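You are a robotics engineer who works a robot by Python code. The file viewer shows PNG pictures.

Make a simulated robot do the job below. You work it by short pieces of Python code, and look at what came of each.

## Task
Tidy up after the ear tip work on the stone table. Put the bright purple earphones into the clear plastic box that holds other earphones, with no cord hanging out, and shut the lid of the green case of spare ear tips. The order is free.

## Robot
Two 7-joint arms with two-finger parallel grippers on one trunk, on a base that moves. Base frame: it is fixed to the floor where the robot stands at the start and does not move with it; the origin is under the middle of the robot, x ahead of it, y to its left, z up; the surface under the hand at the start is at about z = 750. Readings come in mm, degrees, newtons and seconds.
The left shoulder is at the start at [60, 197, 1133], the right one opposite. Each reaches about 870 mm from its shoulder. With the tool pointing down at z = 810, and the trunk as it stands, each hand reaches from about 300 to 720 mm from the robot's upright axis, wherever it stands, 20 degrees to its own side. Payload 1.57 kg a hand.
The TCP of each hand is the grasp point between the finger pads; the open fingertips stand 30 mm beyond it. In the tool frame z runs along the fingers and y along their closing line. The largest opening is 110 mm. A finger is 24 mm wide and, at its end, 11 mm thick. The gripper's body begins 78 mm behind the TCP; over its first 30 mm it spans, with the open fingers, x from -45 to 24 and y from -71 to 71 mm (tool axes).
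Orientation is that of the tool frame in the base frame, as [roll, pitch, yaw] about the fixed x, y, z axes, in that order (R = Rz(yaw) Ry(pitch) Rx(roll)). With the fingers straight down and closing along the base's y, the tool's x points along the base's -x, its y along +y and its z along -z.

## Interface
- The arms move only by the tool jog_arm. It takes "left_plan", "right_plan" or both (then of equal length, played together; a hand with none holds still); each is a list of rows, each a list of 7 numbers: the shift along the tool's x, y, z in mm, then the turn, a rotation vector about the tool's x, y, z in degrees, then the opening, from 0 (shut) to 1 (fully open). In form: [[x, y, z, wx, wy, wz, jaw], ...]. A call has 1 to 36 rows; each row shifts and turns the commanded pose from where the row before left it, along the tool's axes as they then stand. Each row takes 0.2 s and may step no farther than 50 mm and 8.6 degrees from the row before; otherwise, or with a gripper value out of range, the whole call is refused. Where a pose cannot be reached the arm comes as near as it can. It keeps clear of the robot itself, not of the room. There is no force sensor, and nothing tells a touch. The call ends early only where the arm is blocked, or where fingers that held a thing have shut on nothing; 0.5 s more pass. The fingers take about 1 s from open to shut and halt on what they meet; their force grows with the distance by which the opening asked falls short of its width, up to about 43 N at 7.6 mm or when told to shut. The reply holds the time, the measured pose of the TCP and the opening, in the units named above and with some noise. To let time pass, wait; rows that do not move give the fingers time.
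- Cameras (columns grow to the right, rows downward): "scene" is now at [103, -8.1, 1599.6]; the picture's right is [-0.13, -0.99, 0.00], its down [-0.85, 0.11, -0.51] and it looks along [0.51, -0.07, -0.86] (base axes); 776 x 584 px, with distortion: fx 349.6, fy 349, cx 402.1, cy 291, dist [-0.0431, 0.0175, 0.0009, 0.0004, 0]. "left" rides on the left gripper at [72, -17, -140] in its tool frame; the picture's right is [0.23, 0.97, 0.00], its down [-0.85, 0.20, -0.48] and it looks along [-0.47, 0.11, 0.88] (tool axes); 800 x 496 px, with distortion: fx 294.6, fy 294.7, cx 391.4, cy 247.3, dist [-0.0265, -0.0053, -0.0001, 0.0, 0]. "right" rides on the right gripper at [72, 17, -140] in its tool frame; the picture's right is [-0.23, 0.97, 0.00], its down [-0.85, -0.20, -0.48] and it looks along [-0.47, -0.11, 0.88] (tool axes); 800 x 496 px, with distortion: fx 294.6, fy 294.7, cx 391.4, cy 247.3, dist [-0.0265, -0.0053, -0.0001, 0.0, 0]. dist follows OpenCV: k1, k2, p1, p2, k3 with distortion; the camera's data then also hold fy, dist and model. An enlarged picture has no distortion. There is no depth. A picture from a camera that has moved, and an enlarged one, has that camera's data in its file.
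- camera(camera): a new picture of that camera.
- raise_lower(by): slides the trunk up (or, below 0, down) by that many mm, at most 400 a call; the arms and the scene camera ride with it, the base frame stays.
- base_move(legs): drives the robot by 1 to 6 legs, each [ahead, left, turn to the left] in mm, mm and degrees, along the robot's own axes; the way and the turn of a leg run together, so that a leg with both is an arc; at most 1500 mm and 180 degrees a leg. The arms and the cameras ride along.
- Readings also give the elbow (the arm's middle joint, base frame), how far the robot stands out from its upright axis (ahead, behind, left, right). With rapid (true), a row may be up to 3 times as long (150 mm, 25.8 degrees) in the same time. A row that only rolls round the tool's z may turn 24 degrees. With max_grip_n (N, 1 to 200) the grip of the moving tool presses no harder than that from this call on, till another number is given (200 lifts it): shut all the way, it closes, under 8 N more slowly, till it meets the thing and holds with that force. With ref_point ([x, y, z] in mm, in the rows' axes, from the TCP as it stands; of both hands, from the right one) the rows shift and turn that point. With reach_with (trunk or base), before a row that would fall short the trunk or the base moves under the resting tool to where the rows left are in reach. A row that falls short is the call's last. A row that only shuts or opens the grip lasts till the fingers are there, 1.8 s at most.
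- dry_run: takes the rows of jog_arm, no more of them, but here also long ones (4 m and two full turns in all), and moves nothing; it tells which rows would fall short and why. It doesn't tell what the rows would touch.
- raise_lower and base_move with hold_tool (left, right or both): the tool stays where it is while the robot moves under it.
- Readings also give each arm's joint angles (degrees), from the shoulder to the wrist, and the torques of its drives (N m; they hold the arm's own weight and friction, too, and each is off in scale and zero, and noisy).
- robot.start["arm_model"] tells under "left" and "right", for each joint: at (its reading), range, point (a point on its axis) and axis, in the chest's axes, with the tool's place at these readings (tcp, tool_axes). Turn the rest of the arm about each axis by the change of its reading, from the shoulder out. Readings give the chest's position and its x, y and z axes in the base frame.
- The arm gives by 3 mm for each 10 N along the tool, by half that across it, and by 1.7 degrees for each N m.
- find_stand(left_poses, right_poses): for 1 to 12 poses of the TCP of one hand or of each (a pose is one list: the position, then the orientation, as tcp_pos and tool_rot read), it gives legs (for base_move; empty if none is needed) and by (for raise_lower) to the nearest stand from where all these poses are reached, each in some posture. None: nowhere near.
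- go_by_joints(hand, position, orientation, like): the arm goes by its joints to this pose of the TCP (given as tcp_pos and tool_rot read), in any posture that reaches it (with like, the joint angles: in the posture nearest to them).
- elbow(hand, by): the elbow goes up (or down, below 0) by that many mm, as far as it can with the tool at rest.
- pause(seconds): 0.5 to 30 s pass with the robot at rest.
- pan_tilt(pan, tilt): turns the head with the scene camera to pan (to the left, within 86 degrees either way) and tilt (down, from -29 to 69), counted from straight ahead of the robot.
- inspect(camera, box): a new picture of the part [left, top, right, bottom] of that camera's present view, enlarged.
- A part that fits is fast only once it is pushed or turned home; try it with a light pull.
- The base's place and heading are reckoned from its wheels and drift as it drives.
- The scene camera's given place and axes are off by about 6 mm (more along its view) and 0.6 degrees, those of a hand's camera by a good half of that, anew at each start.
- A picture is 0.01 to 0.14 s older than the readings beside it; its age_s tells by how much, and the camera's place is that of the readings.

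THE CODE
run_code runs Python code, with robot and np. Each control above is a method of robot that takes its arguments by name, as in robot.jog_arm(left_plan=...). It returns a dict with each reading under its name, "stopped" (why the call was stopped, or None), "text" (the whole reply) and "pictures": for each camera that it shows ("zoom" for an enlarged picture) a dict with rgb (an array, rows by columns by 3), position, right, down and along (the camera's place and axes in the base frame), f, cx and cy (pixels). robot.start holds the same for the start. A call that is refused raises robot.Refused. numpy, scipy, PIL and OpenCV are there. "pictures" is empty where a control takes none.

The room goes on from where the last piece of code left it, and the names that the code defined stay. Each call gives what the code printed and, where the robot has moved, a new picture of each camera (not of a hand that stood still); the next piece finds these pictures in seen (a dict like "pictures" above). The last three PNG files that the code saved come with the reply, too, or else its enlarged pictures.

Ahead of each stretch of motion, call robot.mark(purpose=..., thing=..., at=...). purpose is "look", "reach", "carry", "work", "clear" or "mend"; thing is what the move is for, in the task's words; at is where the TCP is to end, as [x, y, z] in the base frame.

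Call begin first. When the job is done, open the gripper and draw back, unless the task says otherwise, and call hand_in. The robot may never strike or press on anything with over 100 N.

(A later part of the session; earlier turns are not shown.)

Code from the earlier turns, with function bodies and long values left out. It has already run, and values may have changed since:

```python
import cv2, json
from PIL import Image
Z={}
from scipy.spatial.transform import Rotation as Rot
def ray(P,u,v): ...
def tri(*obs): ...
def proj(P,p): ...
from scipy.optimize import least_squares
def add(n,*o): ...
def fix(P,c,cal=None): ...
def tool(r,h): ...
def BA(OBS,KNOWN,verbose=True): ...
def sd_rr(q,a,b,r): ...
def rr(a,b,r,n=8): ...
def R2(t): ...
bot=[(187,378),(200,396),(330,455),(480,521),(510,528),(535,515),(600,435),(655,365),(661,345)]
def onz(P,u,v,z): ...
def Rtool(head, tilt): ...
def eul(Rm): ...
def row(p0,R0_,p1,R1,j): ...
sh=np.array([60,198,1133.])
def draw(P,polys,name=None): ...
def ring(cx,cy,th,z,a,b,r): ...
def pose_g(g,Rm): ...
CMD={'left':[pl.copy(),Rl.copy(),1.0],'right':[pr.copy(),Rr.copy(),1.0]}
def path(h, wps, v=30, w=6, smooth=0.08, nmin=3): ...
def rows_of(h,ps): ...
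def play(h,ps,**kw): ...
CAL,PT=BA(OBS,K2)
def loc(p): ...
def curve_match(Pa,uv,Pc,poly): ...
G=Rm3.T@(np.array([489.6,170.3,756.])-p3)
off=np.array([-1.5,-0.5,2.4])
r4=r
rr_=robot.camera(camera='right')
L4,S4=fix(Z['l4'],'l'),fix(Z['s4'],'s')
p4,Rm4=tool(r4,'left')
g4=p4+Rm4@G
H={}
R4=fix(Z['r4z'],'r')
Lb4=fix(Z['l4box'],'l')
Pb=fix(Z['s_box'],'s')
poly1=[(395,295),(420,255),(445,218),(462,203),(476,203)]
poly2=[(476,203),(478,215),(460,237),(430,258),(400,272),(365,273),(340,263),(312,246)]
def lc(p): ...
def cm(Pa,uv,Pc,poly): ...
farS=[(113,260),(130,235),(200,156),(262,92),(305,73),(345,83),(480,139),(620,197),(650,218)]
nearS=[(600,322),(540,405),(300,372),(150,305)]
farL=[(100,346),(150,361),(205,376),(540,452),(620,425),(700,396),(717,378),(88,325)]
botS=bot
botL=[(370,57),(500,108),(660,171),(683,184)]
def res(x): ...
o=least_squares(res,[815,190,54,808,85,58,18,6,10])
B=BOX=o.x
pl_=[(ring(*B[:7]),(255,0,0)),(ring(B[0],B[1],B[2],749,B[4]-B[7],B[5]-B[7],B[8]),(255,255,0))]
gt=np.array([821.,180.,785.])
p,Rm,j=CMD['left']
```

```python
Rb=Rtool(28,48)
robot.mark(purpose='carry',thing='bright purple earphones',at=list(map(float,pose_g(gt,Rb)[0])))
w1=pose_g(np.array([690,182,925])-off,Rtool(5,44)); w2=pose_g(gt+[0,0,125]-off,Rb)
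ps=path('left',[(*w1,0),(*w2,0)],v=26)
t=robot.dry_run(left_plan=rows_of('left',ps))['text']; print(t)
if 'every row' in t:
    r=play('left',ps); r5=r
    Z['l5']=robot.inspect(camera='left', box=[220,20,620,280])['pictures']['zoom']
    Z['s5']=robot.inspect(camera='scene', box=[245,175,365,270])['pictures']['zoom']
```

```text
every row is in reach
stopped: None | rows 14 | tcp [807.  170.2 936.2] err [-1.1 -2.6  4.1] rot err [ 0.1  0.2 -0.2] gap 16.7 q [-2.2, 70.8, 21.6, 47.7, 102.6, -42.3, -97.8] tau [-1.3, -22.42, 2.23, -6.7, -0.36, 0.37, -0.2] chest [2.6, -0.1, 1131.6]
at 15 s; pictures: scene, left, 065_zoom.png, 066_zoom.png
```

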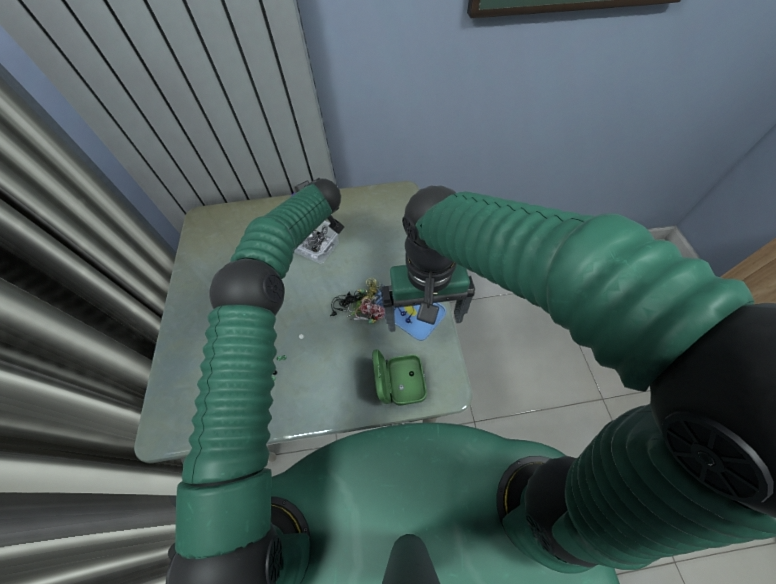

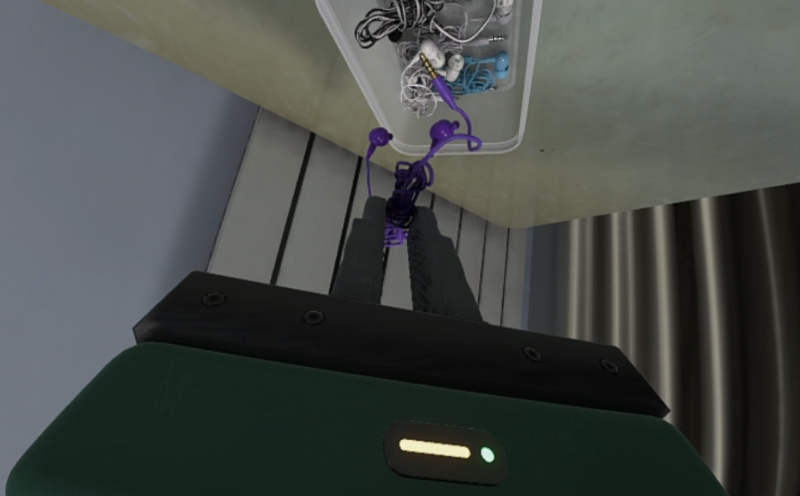

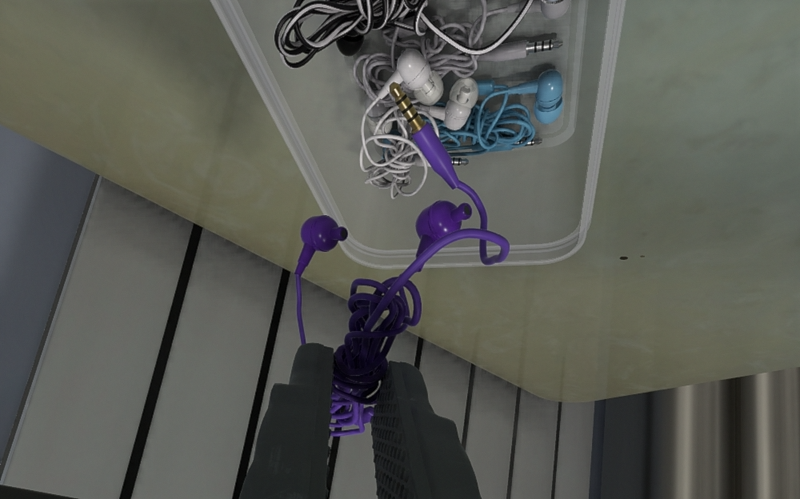

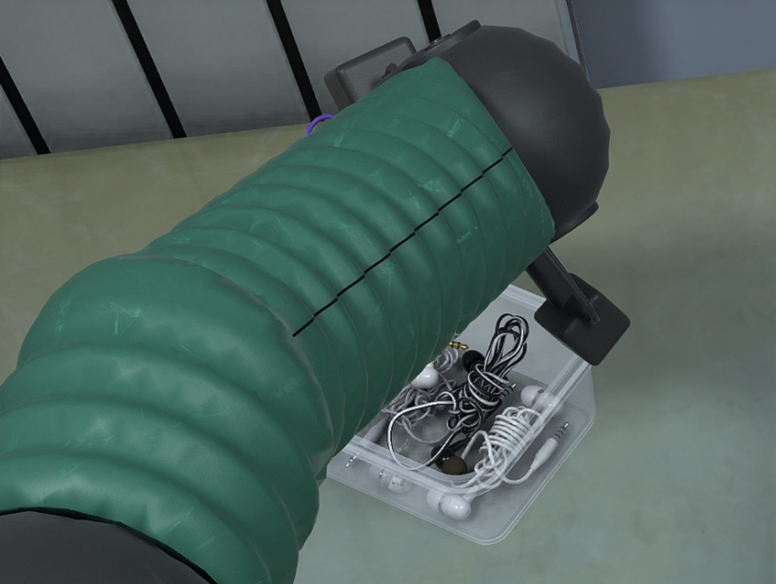

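```python
L5,S5=fix(Z['l5'],'l'),fix(Z['s5'],'s'); p5,Rm5=tool(r5,'left'); g5=p5+Rm5@G
def inbox(p): return np.r_[R2(-B[2])@(np.array(p)[:2]-B[:2]),p[2]]
pj,e=tri((L5,393,84),(S5,467,347)); print('g',g5,inbox(g5),'jack',pj,e,inbox(pj))
for uv in ((212,0),(290,150),(345,248),(450,268),(550,265),(590,225),(630,0)): print(uv,inbox(onz(L5,*uv,B[3])))
for k,a,b in (('bw top',(543,208),(288,62)),('white top',(340,170),(398,195)),('whitebud',(424,294),(412,64)),('clearbud',(350,319),(464,91)),('bluejack',(209,357),(542,141)),('greyjack',(312,419),(563,43))):
    p,e=tri((Pb,*a),(L5,*b)); print(k,inbox(p),e)
# the loop, taken as riding with the hand
for q in ((-55,18,-10),(-47,31,-16),(-25,30,-45),(47,-5,0),(10,-23,-58)):
    w=g4+Rot.from_euler('z',-20,degrees=True).apply(q); w=p5+Rm5@Rm4.T@(w-p4); print(q,inbox(w),proj(L5,w))
draw(L5,pl_,'box3.png');
```

```text
g [821.4 177.9 911.7] [-10.4 -10.4 911.7] jack [791.6 153.3 838. ] [1.3, 1.3] [-47.6  -0.3 838. ]
(212, 0) [-62.8 -58.  813.8]
(290, 150) [ -2.7 -58.4 813.8]
(345, 248) [ 63.9 -56.6 813.8]
(450, 268) [ 84.9  -5.5 813.8]
(550, 265) [ 84.8  43.1 813.8]
(590, 225) [ 55.5  58.3 813.8]
(630, 0) [-39.4  59.5 813.8]
bw top [-34.7 -45.9 806.8] [0.8, 0.8]
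white top [ 37.8 -24.7 807.4] [1.9, 1.9]
whitebud [  7.  -16.5 767.2] [0.1, 0.1]
clearbud [ 29.2   1.7 760.5] [0.0, 0.0]
bluejack [ 72.4  34.4 750.9] [0.2, 0.2]
greyjack [ 20.   41.7 752.9] [0.3, 0.3]
(-55, 18, -10) [-48.9  29.2 891.8] [479.7 236. ]
(-47, 31, -16) [-35.   36.8 887.3] [516.1 252.8]
(-25, 30, -45) [-11.4  23.8 862.9] [482.3 230.8]
(47, -5, 0) [ 28.6 -35.6 920.4] [321.5 427.3]
(10, -23, -58) [ -2.4 -40.1 856.5] [312.  240.1]
at 15 s; pictures: box3.png
```

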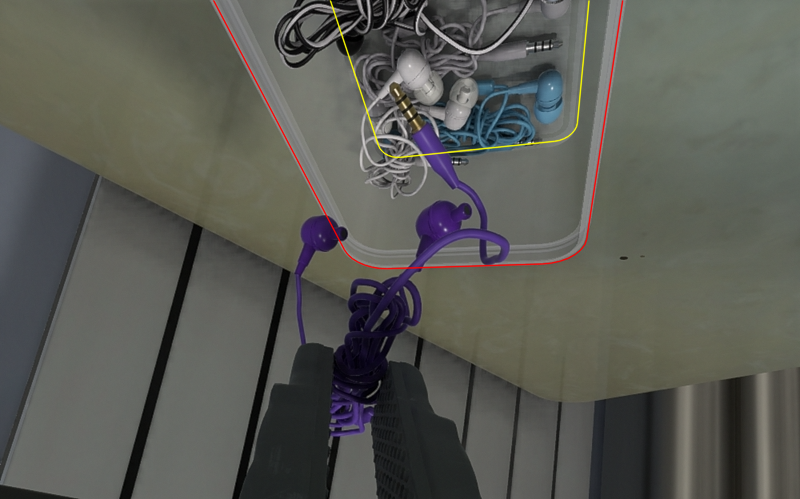

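```python
Z['l5b']=robot.inspect(camera='left', box=[335,0,535,125])['pictures']['zoom']
Z['s5b']=robot.inspect(camera='scene', box=[290,215,350,265])['pictures']['zoom']
L5b=fix(Z['l5b'],'l')
def boxpt(u,v,z): return np.r_[R2(B[2])@[u,v]+B[:2],z]
def ortho(P,z,sc=3):
    uu,vv=np.meshgrid((np.arange(170*sc)/sc-85),(60-np.arange(120*sc)/sc))
    W=np.concatenate([np.stack([uu,vv],-1)@R2(B[2]).T+B[:2],np.full(uu.shape+(1,),z)],-1)
    q=W-P['position']; mx=P['cx']+P['f']*(q@P['right'])/(q@P['along']); my=P['cy']+P['f']*(q@P['down'])/(q@P['along'])
    im=cv2.remap(P['rgb'],mx.astype('f4'),my.astype('f4'),cv2.INTER_LINEAR)
    for a in range(-80,81,20):
        for b in range(-40,41,20): cv2.circle(im,((a+85)*sc,(60-b)*sc),2 if (a or b) else 4,(255,0,0),-1)
    cv2.putText(im,str(z),(5,20),0,.6,(255,255,0),2)
    return im
Image.fromarray(np.vstack([np.hstack([ortho(Pb,z),ortho(L5b,z)]) for z in (765,780,795)])).save('ortho.png')
Image.fromarray(Z['l5b']['rgb']).save('l5b.png'); Image.fromarray(Z['s5b']['rgb']).save('s5b.png')
```

```text
at 15 s; pictures: ortho.png, l5b.png, s5b.png
```

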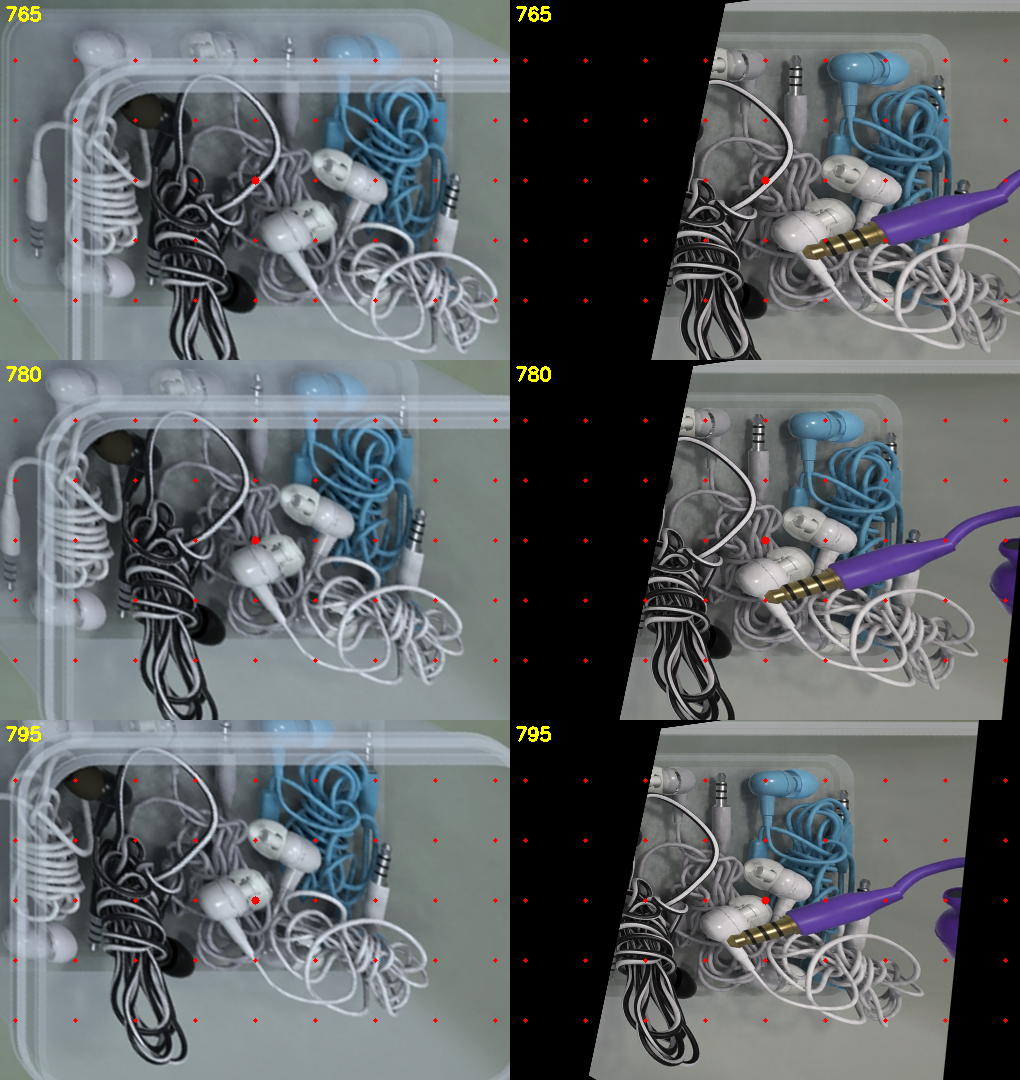

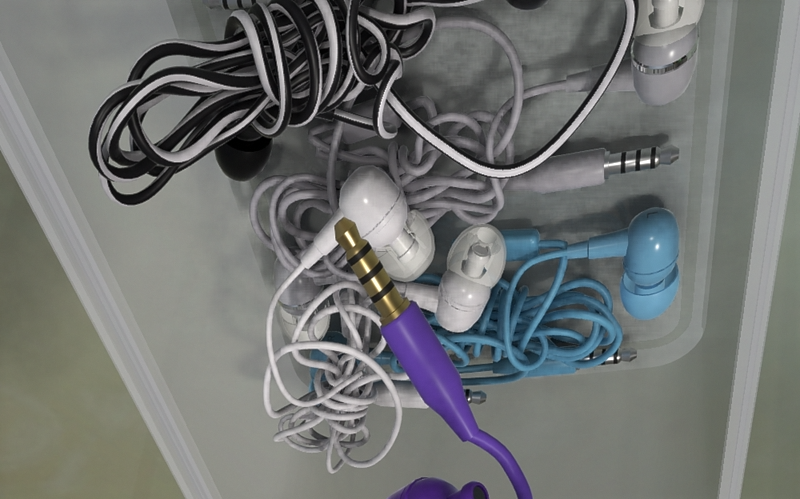

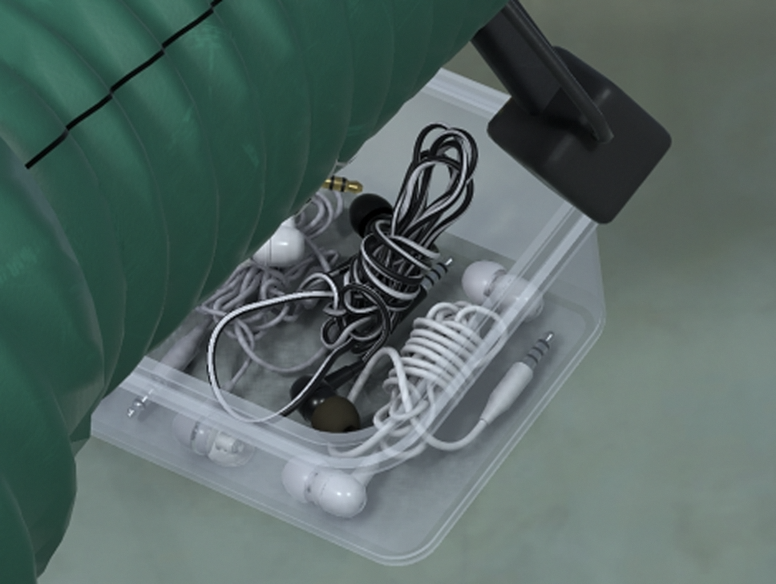

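```python
off=p5-CMD['left'][0]
Rb2=Rtool(29,47)@Rot.from_euler('z',-18,degrees=True).as_matrix()
gt=boxpt(-7,5,793)
pt,_=pose_g(gt,Rb2)
for q in ((-55,18,-10),(-47,31,-16),(-25,30,-45),(-42,-5,-69),(47,-5,0),(-42,5,0),(10,-23,-58)):
    w=g4+Rot.from_euler('z',-20,degrees=True).apply(q); w=pt+Rb2@Rm4.T@(w-p4); print(q,inbox(w))
for q in ((12,28,30),(12,-28,30),(12,37,0),(12,37,-20),(24,71,-78),(24,-71,-78),(95,-17,-125),(95,10,-125)): print('tool',q,inbox(pt+Rb2@q))
w1=pose_g(gt+[0,0,62]-off,Rb2); w2=pose_g(gt-off,Rb2)
ps=path('left',[(*w1,0),(*w2,0)],v=13,w=4)
t=robot.dry_run(left_plan=rows_of('left',ps))['text']; print(t)
if 'every row' in t:
    robot.mark(purpose='carry',thing='bright purple earphones',at=list(map(float,pt)))
    r=play('left',ps); r6=r
    Z['l6']=robot.inspect(camera='left', box=[240,70,600,300])['pictures']['zoom']
    Z['s6']=robot.inspect(camera='scene', box=[262,195,362,270])['pictures']['zoom']
```

```text
(-55, 18, -10) [-55.6  30.1 771.6]
(-47, 31, -16) [-44.4  39.4 763.9]
(-25, 30, -45) [-20.7  26.8 739.3]
(-42, -5, -69) [-42.8  -9.2 721.8]
(47, -5, 0) [ 37.6  -8.8 800.7]
(-42, 5, 0) [-46.7  17.8 786. ]
(10, -23, -58) [  2.8 -33.4 743.8]
tool (12, 28, 30) [ -3.2  31.1 782.4]
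tool (12, -28, 30) [-15.7 -22.  795. ]
tool (12, 37, 0) [-21.   49.2 800.8]
tool (12, 37, -20) [-34.1  55.5 814.4]
tool (24, 71, -78) [-73.4 106.2 837.9]
tool (24, -71, -78) [-105.1  -28.4  870. ]
tool (95, -17, -125) [-175.    37.9  840.5]
tool (95, 10, -125) [-169.    63.5  834.4]
every row is in reach
stopped: None | rows 12 | tcp [796.1 186.7 815.7] err [-0.5  0.4  2.3] rot err [0.3 0.  0.1] gap 16.7 q [-3.6, 84.1, 16.7, 42.1, 97.2, -36.8, -69.8] tau [-0.9, -22.07, 1.52, -6.02, -0.21, 0.18, -0.19] chest [2.4, -0.1, 1131.6]
at 18 s; pictures: scene, left, 072_zoom.png, 073_zoom.png
```

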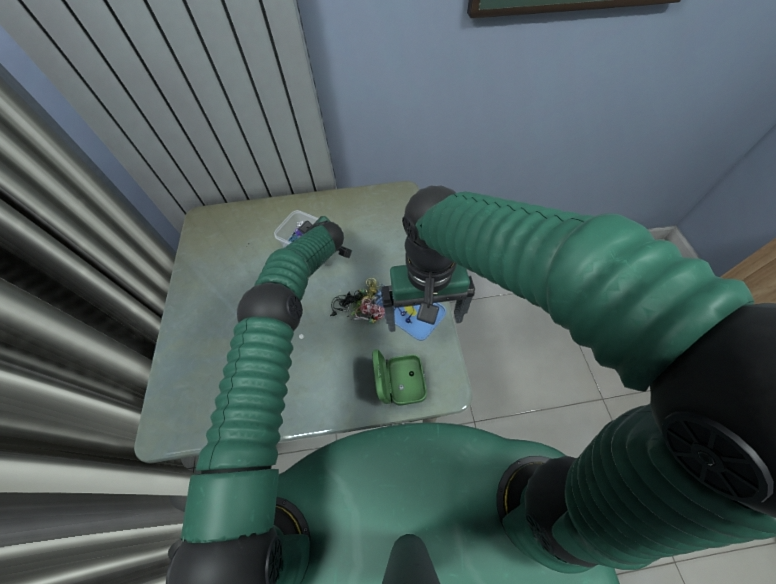

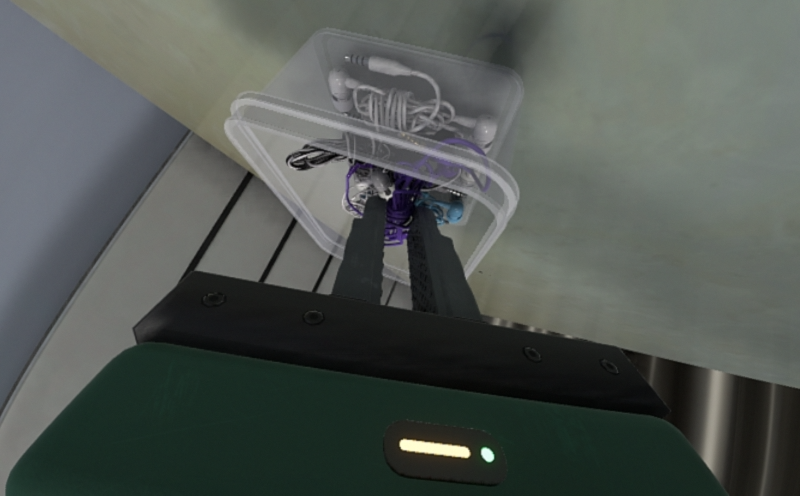

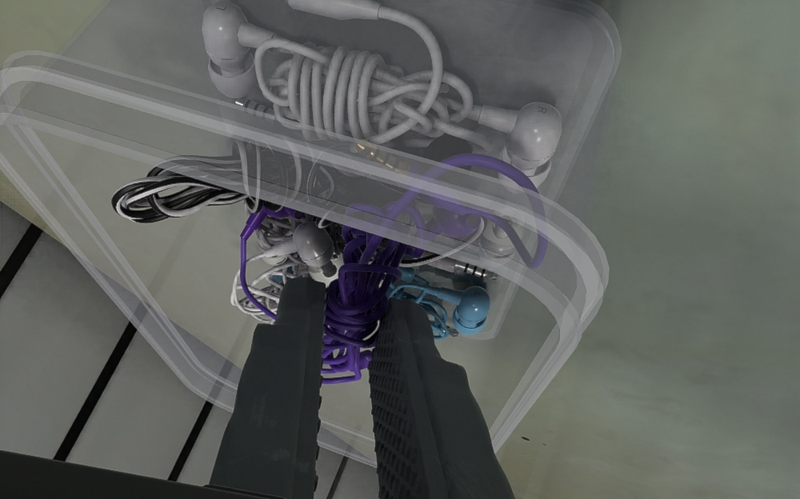

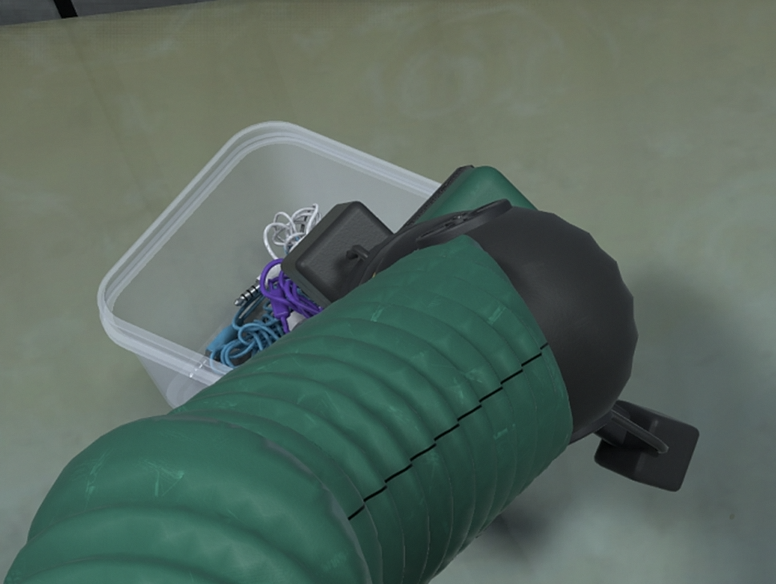

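```python
p,Rm,j=CMD['left']
dv=np.r_[R2(B[2])@[0,-4],-1.5]
robot.mark(purpose='clear',thing='bright purple earphones',at=list(map(float,p+[-25,-5,125])))
ps=[(p+dv*.5,Rm,0.22),(p+dv,Rm,0.27),(p+dv,Rm,0.27),(p+dv,Rm,0.27)]
keep=CMD['left']; CMD['left']=list(ps[-1])
ps+=path('left',[(p+dv+[0,0,55],Rm,0.27),(p+[-25,-5,125],Rtool(24,46),0.27)],v=22)
CMD['left']=keep
t=robot.dry_run(left_plan=rows_of('left',ps))['text']; print(t)
if 'every row' in t:
    r=play('left',ps); r7=r
    Z['l7']=robot.inspect(camera='left', box=[290,0,610,200])['pictures']['zoom']
```

```text
every row is in reach
stopped: None | rows 13 | tcp [771.5 181.1 942.7] err [-0.1 -0.2  4.3] rot err [-0.1 -0.1 -0.3] gap 29.5 q [1.7, 59.9, 19.7, 67.5, 98.6, -35.0, -90.5] tau [-1.03, -20.17, 2.9, -6.83, -0.22, 0.08, -0.16] chest [2.3, -0.0, 1131.5]
at 22 s; pictures: scene, left, 077_zoom.png
```

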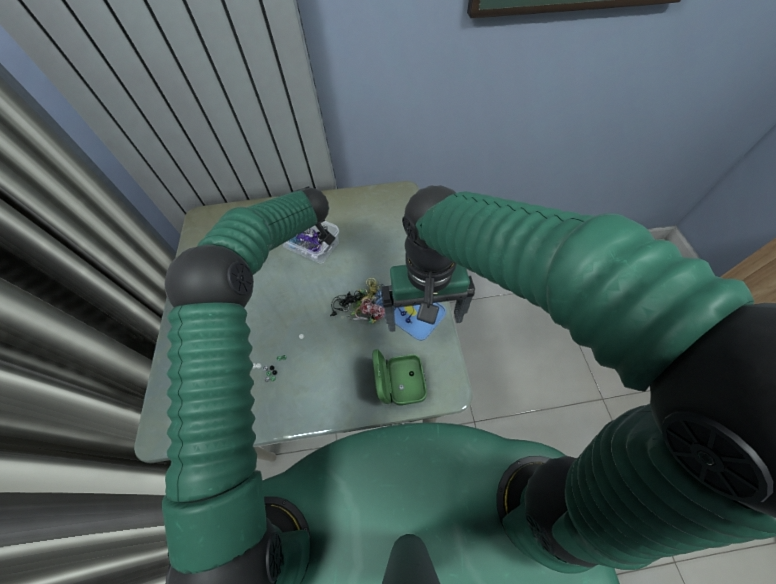

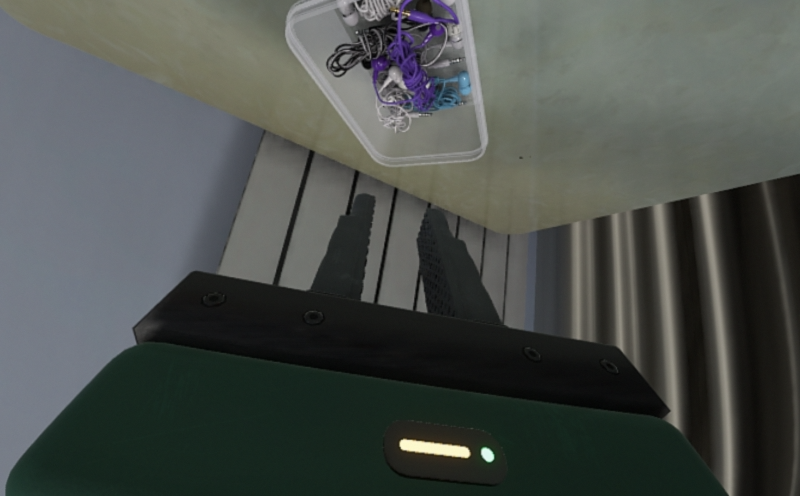

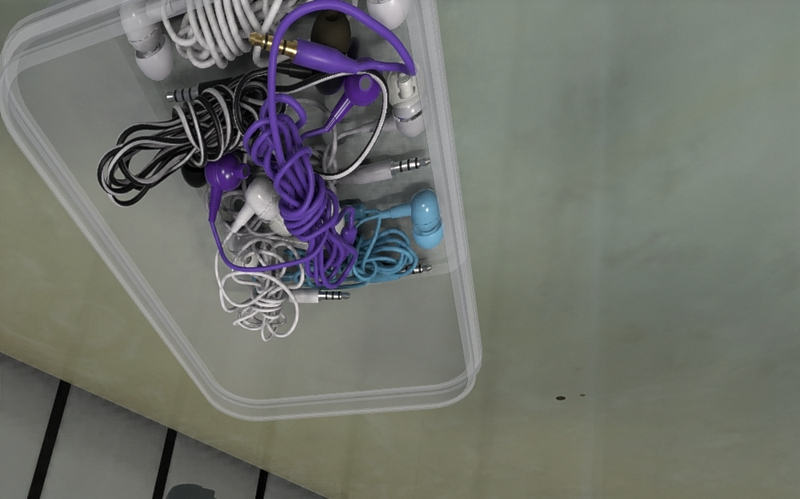

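```python
Z['s7']=robot.inspect(camera='scene', box=[280,212,350,268])['pictures']['zoom']
Sc,Rc=fix(Z['s_case'],'s'),fix(Z['r_case'],'r')
hinge=np.array([348.3,1.4,776.4]); ang0=100.9; cyaw=1.0
def lidpt(a,rad,h,x=0):
    a=np.radians(a); v=np.array([x,-rad*np.cos(a)+h*np.sin(a),rad*np.sin(a)+h*np.cos(a)])
    return hinge+Rot.from_euler('z',cyaw,degrees=True).apply(v)
def lidring(a,h,ins=0): return [lidpt(a,44+q[1],h,q[0]) for q in rr(59-ins,42-ins,16)]
pl2=[(lidring(0,0),(255,0,0)),(lidring(ang0,0),(255,255,0)),(lidring(ang0,14),(0,255,255)),(lidring(0,-27),(255,0,255))]
draw(Sc,pl2,'c1.png'); draw(Rc,pl2,'c2.png')
Image.fromarray(Z['s7']['rgb']).save('s7.png')
```

```text
at 22 s; pictures: c1.png, c2.png, s7.png
```

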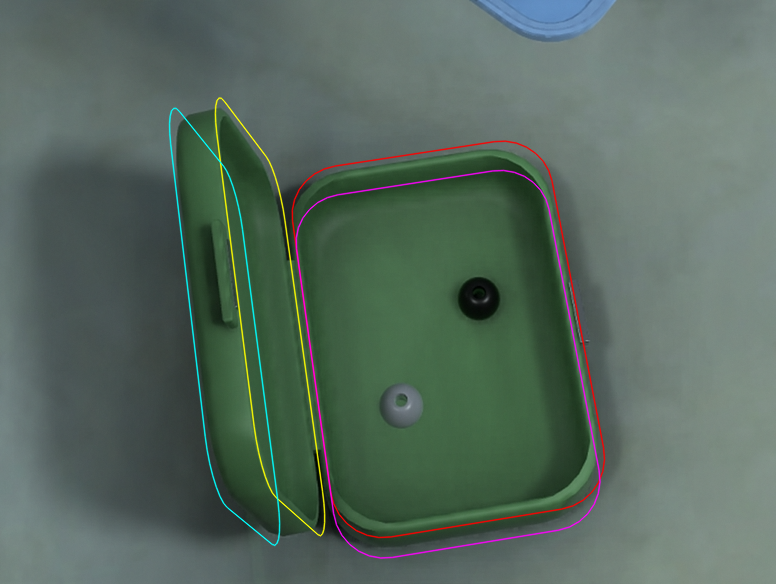

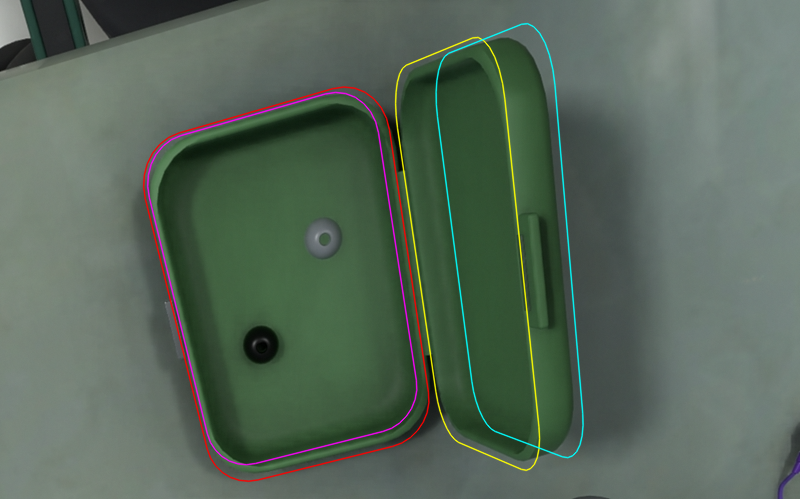

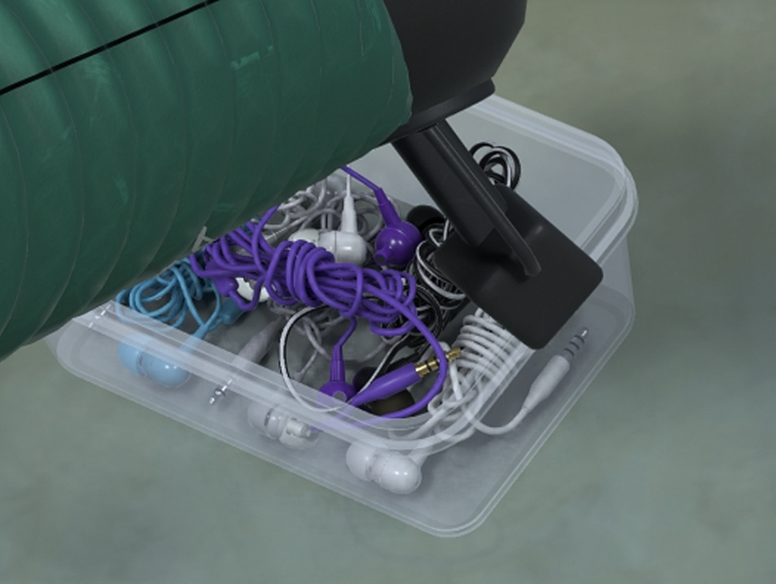

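```python
L7,S7=fix(Z['l7'],'l'),fix(Z['s7'],'s')
poly=np.array([(385,290),(420,320),(442,355),(440,385),(415,408),(370,422),(320,425)],float)
dense=np.concatenate([np.linspace(poly[i],poly[i+1],30) for i in range(len(poly)-1)])
for uv in ((273,60),(290,18),(325,4),(375,25),(408,62)):
    e,z=min((np.linalg.norm(dense-proj(S7,onz(L7,*uv,z)),axis=1).min(),z) for z in np.arange(750,830,.5)); print(inbox(onz(L7,*uv,z)),round(e,1))
print('knot',inbox(tri((L7,305,205),(S7,300,272))[0]),'plug',inbox(tri((L7,251,38),(S7,460,352))[0]))
Rd=Rtool(0,0)
pe=np.array([490.,310,1020])
ps=path('left',[(pe,Rtool(0,5),1.0)],v=38,w=6.5)
t=robot.dry_run(left_plan=rows_of('left',ps))['text']; print(t)
assert 'every row' in t
robot.mark(purpose='clear',thing='bright purple earphones',at=list(map(float,pe)))
r=play('left',ps)
E=np.array([0,-10.5,30.])
def lidpose(a,rad=66,h=14): return lidpt(a,rad,h)-Rd@E
pa=lidpose(ang0)+[0,16,0]; print(pa)
ps=path('right',[(pa+[0,8,85],Rd,0.0),(pa,Rd,0.0)],v=26)
rows=rows_of('right',ps)
t=robot.dry_run(right_plan=rows+[row(pa,Rd,lidpose(50),Rd,0),row(lidpose(50),Rd,lidpose(-3,72),Rd,0)])['text']; print(t)
for q in ps: print(q[0],round(q[2],2))
assert 'every row' in t
robot.mark(purpose='reach',thing='lid of the green case of spare ear tips',at=list(map(float,pa)))
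r=play('right',ps); r8=r
Z['r8']=robot.inspect(camera='right', box=[130,20,530,280])['pictures']['zoom']
```

```text
[-57.   18.2 800. ] 0.2
[-42.5  11.4 760.5] 0.1
[-57.4  30.3 785.5] 0.2
[-47.8  40.9 783.5] 0.4
[-34.6  47.  781. ] 0.3
knot [  7.    2.4 777.3] plug [-48.6   3.1 773.1]
every row is in reach
stopped: None | rows 11 | tcp [ 488.6  309.5 1023.2] err [-1.4 -0.5  3.2] rot err [-0.2 -0.3 -0.4] gap 109.6 q [66.4, 40.6, 70.9, 103.3, 136.6, -62.5, -161.7] tau [-1.82, -10.61, 5.01, -5.09, 0.16, 0.14, -0.15] chest [1.2, 1.4, 1131.8]
[347.8  54.1 868.6]
every row is in reach
[ 371.9  -71.4 1054.9] 0.96
[ 369.6  -58.9 1045.4] 0.87
[ 366.2  -40.  1031.1] 0.73
[ 362.8  -21.2 1016.8] 0.6
[ 359.4   -2.4 1002.5] 0.46
[356.1  16.4 988.2] 0.33
[352.7  34.9 973.8] 0.19
[349.9  50.4 957.9] 0.06
[348.3  58.  938.6] 0.0
[347.9  58.3 916. ] 0.0
[347.8  56.4 892.3] 0.0
[347.8  54.9 876.5] 0.0
[347.8  54.1 868.6] 0.0
stopped: None | rows 13 | tcp [346.4  54.4 870.6] err [-1.4  0.3  2. ] rot err [-0.2  0.  -0.2] gap 0.2 q [-25.9, 35.1, 17.8, 118.2, -20.9, 29.7, 59.2] tau [-0.25, -11.69, 1.23, -4.48, 0.01, 0.06, 0.01] chest [1.4, 1.8, 1132.3]
at 29 s; pictures: scene, right, left, 084_zoom.png
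```

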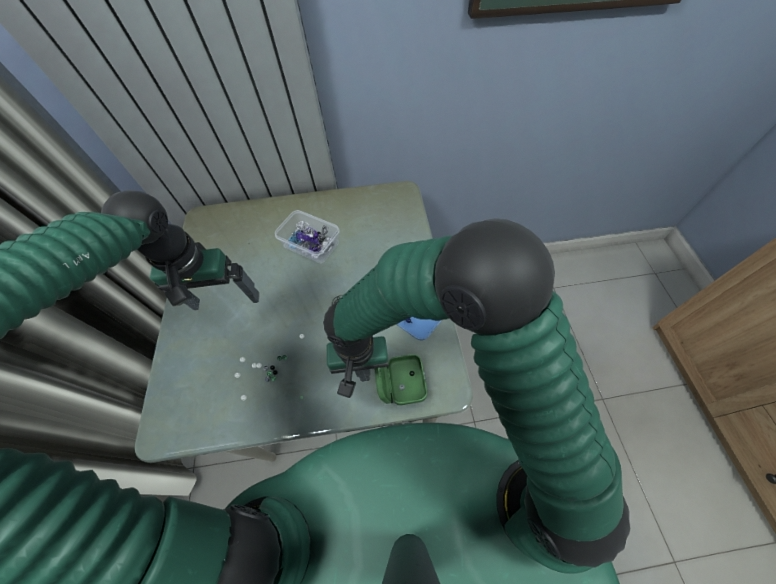

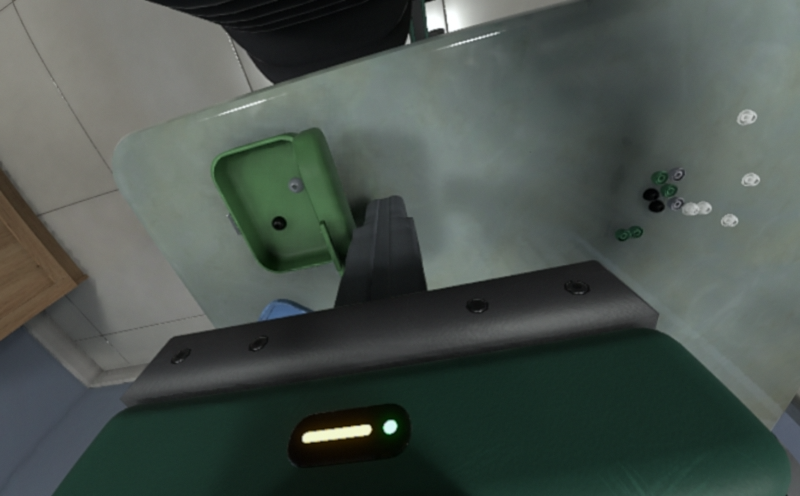

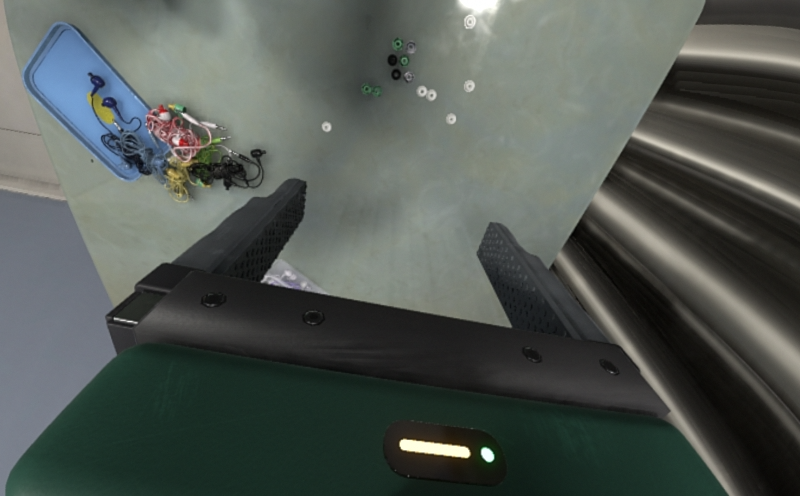

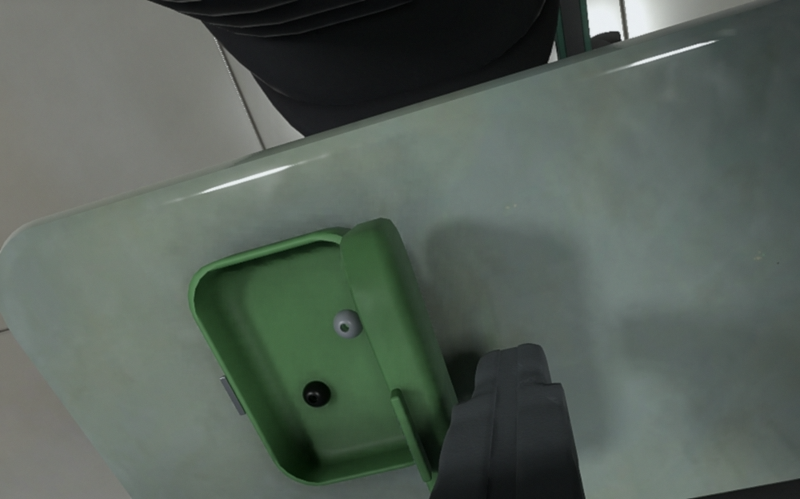

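```python
R8=fix(Z['r8'],'r')
for k,a,b in (('black',(315,398),(261,345)),('grey',(344,328),(324,239)),('catchFar',(240,415),(180,358)),('catchNear',(220,378),(166,303)),('tabNear',(396,390),(531,214))):
    print(k,tri((R8,*a),(Rc,*b)),PT.get(k))
def lidring(a,h,ins=0): return [lidpt(a,43.5+q[1],h,q[0]) for q in rr(55.5-ins,41-ins,17)]
draw(R8,[(lidring(0,0),(255,0,0)),(lidring(ang0,0),(255,255,0)),(lidring(ang0,14,2),(0,255,255))],'c3.png')
offr=tool(r8,'right')[0]-CMD['right'][0]
ps=path('right',[(lidpose(a,69)-offr,Rd,0) for a in (101,92,84,76,68)],v=9)
robot.mark(purpose='work',thing='lid of the green case of spare ear tips',at=list(map(float,lidpose(0,72))))
r=play('right',ps); r9=r
Z['r9']=robot.inspect(camera='right', box=[230,80,510,280])['pictures']['zoom']
R9=fix(Z['r9'],'r')
draw(R9,[(lidring(0,0),(255,0,0)),(lidring(68,0),(255,255,0))],'c4.png');
```

```text
black (array([364.1, -56.1, 759.7]), [0.2, 0.2]) [363.6 -55.9 762.6]
grey (array([333.5, -27.1, 762.7]), [0.2, 0.2]) [333.7 -27.  762.2]
catchFar (array([359.2, -86.1, 775.7]), [0.2, 0.2]) [360.1 -85.4 771.4]
catchNear (array([340.1, -86.6, 775. ]), [0.3, 0.3]) [340.8 -86.6 770.8]
tabNear (array([332.8,  20.5, 862.5]), [0.8, 0.8]) None
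stopped: None | rows 9 | tcp [348.6  -2.8 874.2] err [-1.4 -1.6  0.6] rot err [-0.2  0.1 -0.2] gap 0.2 q [-18.3, 30.8, 17.7, 125.7, -20.8, 26.2, 52.7] tau [-0.07, -10.82, 0.89, -4.11, -0.01, 0.06, 0.0] chest [1.4, 1.6, 1132.3]
at 31 s; pictures: scene, right, c3.png, c4.png
```

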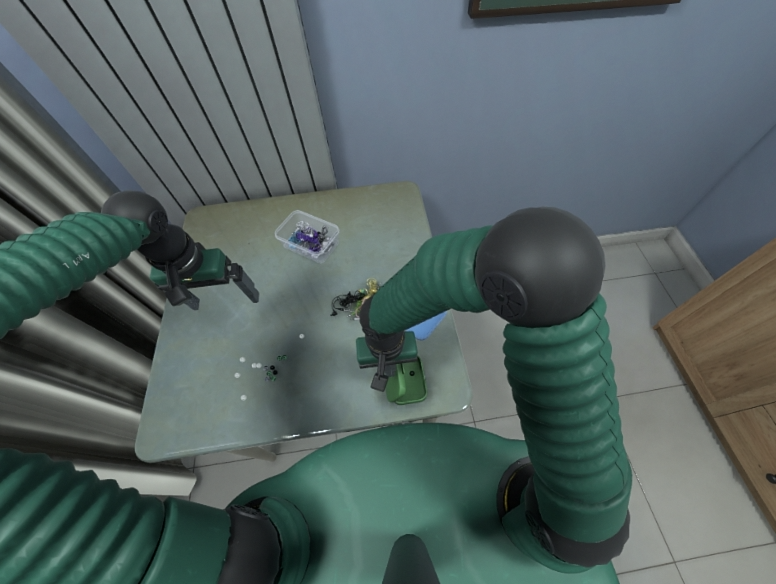

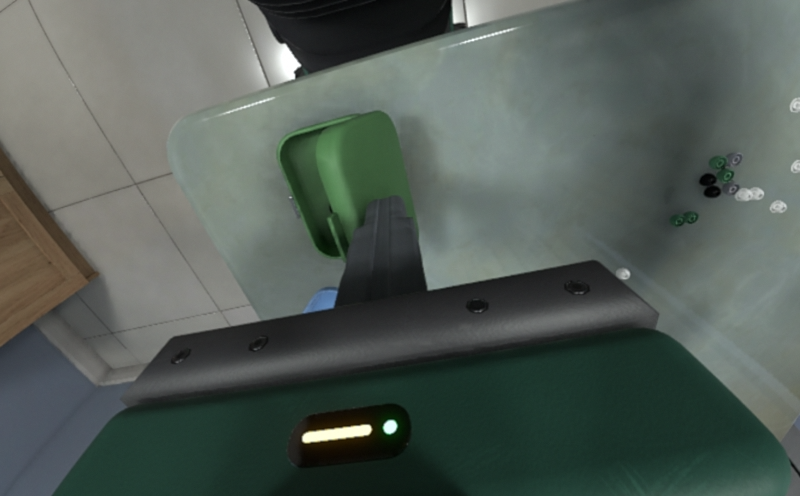

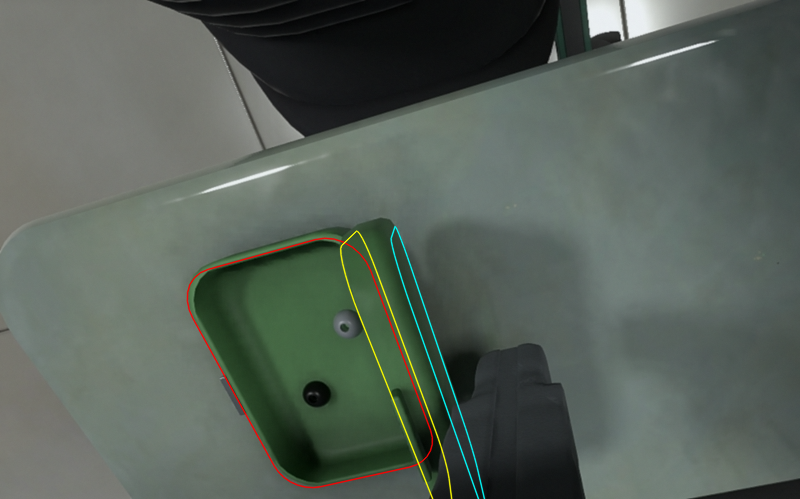

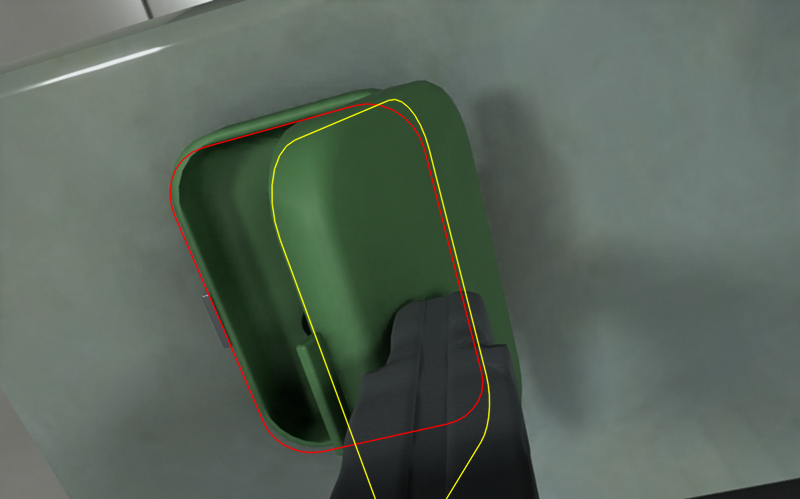

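```python
offr=np.array([-1.4,-1.2,1.6])
wp=[(lidpose(a,69)-offr,Rd,0) for a in (60,52,44,36,28,20,12,6)]
ps=path('right',wp,v=9,smooth=0.03)
pe=lidpose(0,69)-offr
ps+=[(ps[-1][0]+(pe-ps[-1][0])*f,Rd,0) for f in (0.36,0.7,1.0)]
r=play('right',ps); r10=r
print('tip z',tool(r,'right')[0][2]-30)
Z['r10']=robot.inspect(camera='right', box=[290,90,530,260])['pictures']['zoom']
Z['s10']=robot.inspect(camera='scene', box=[365,355,445,415])['pictures']['zoom']
```

```text
stopped: None | rows 14 | tcp [350.4 -57.6 819.2] err [-0.5 -1.7  0.4] rot err [-0.2  0.1 -0.2] gap 0.2 q [-16.6, 37.8, 10.0, 129.9, -26.1, 14.1, 50.1] tau [-0.23, -11.42, 0.47, -2.48, -0.03, -0.06, 0.02] chest [1.6, 1.5, 1132.3]
tip z 789.2
at 34 s; pictures: scene, right, 090_zoom.png, 091_zoom.png
```

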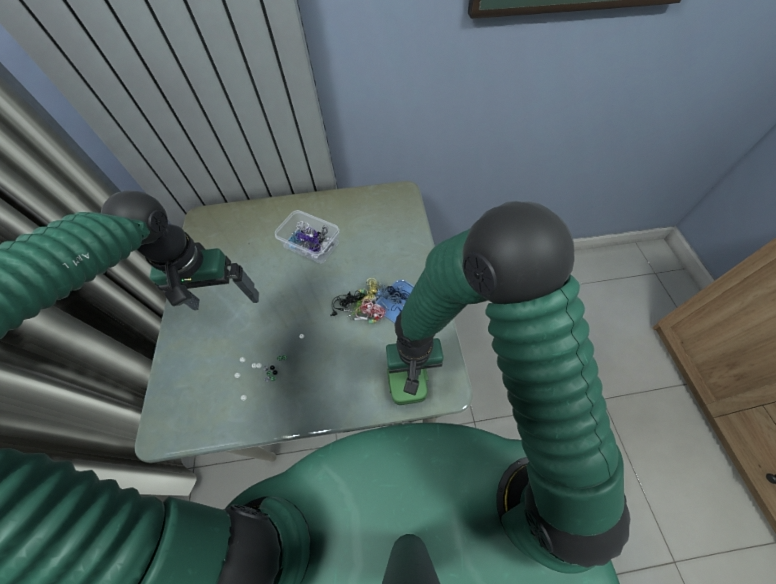

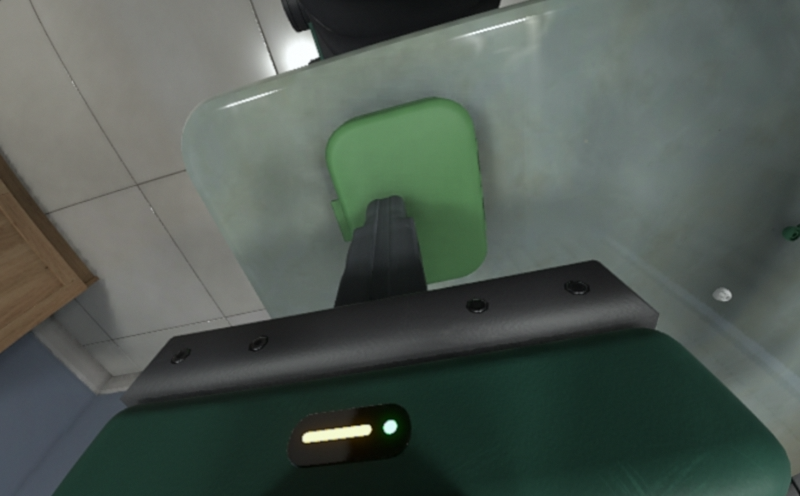

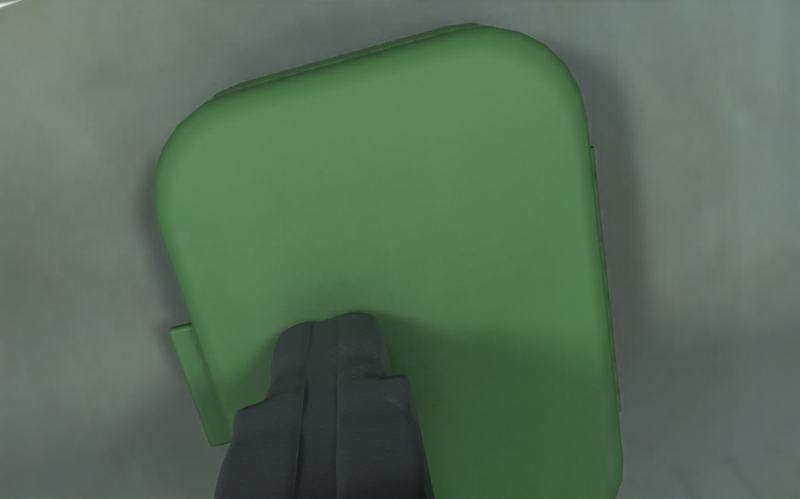

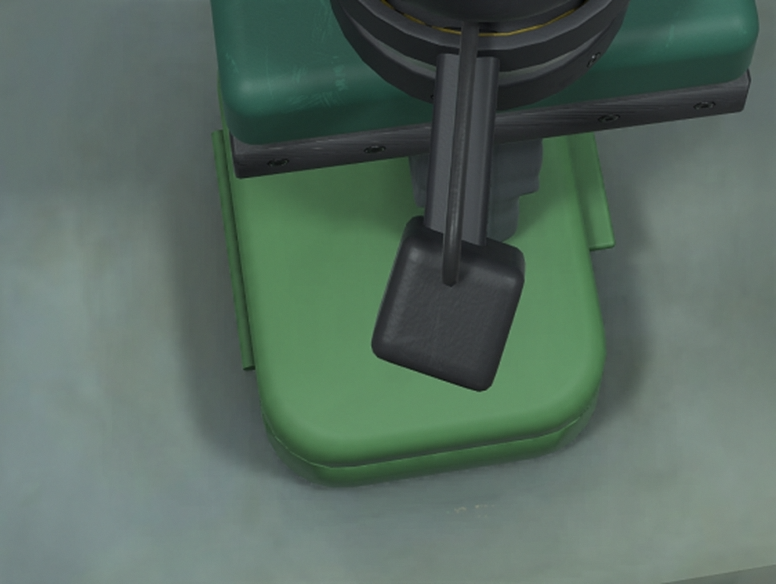

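```python
p,Rm,j=CMD['right']
r=play('right',[(p+[0,0,-d],Rm,0) for d in (1.7,3.4,5.0)]); r11=r
print('tip z',tool(r,'right')[0][2]-30)
Z['r11']=robot.inspect(camera='right', box=[290,90,530,260])['pictures']['zoom']
Z['s11']=robot.inspect(camera='scene', box=[365,355,445,415])['pictures']['zoom']
```

```text
stopped: None | rows 3 | tcp [348.9 -56.8 819.6] err [-2.  -0.9  5.8] rot err [-0.2  0.  -0.2] gap 0.2 q [-16.7, 38.1, 9.8, 129.7, -26.1, 14.0, 50.1] tau [0.24, -7.17, 0.16, -2.62, -0.04, -0.34, -0.05] chest [1.6, 1.5, 1131.9]
tip z 789.6
at 35 s; pictures: scene, 094_zoom.png, 095_zoom.png
```

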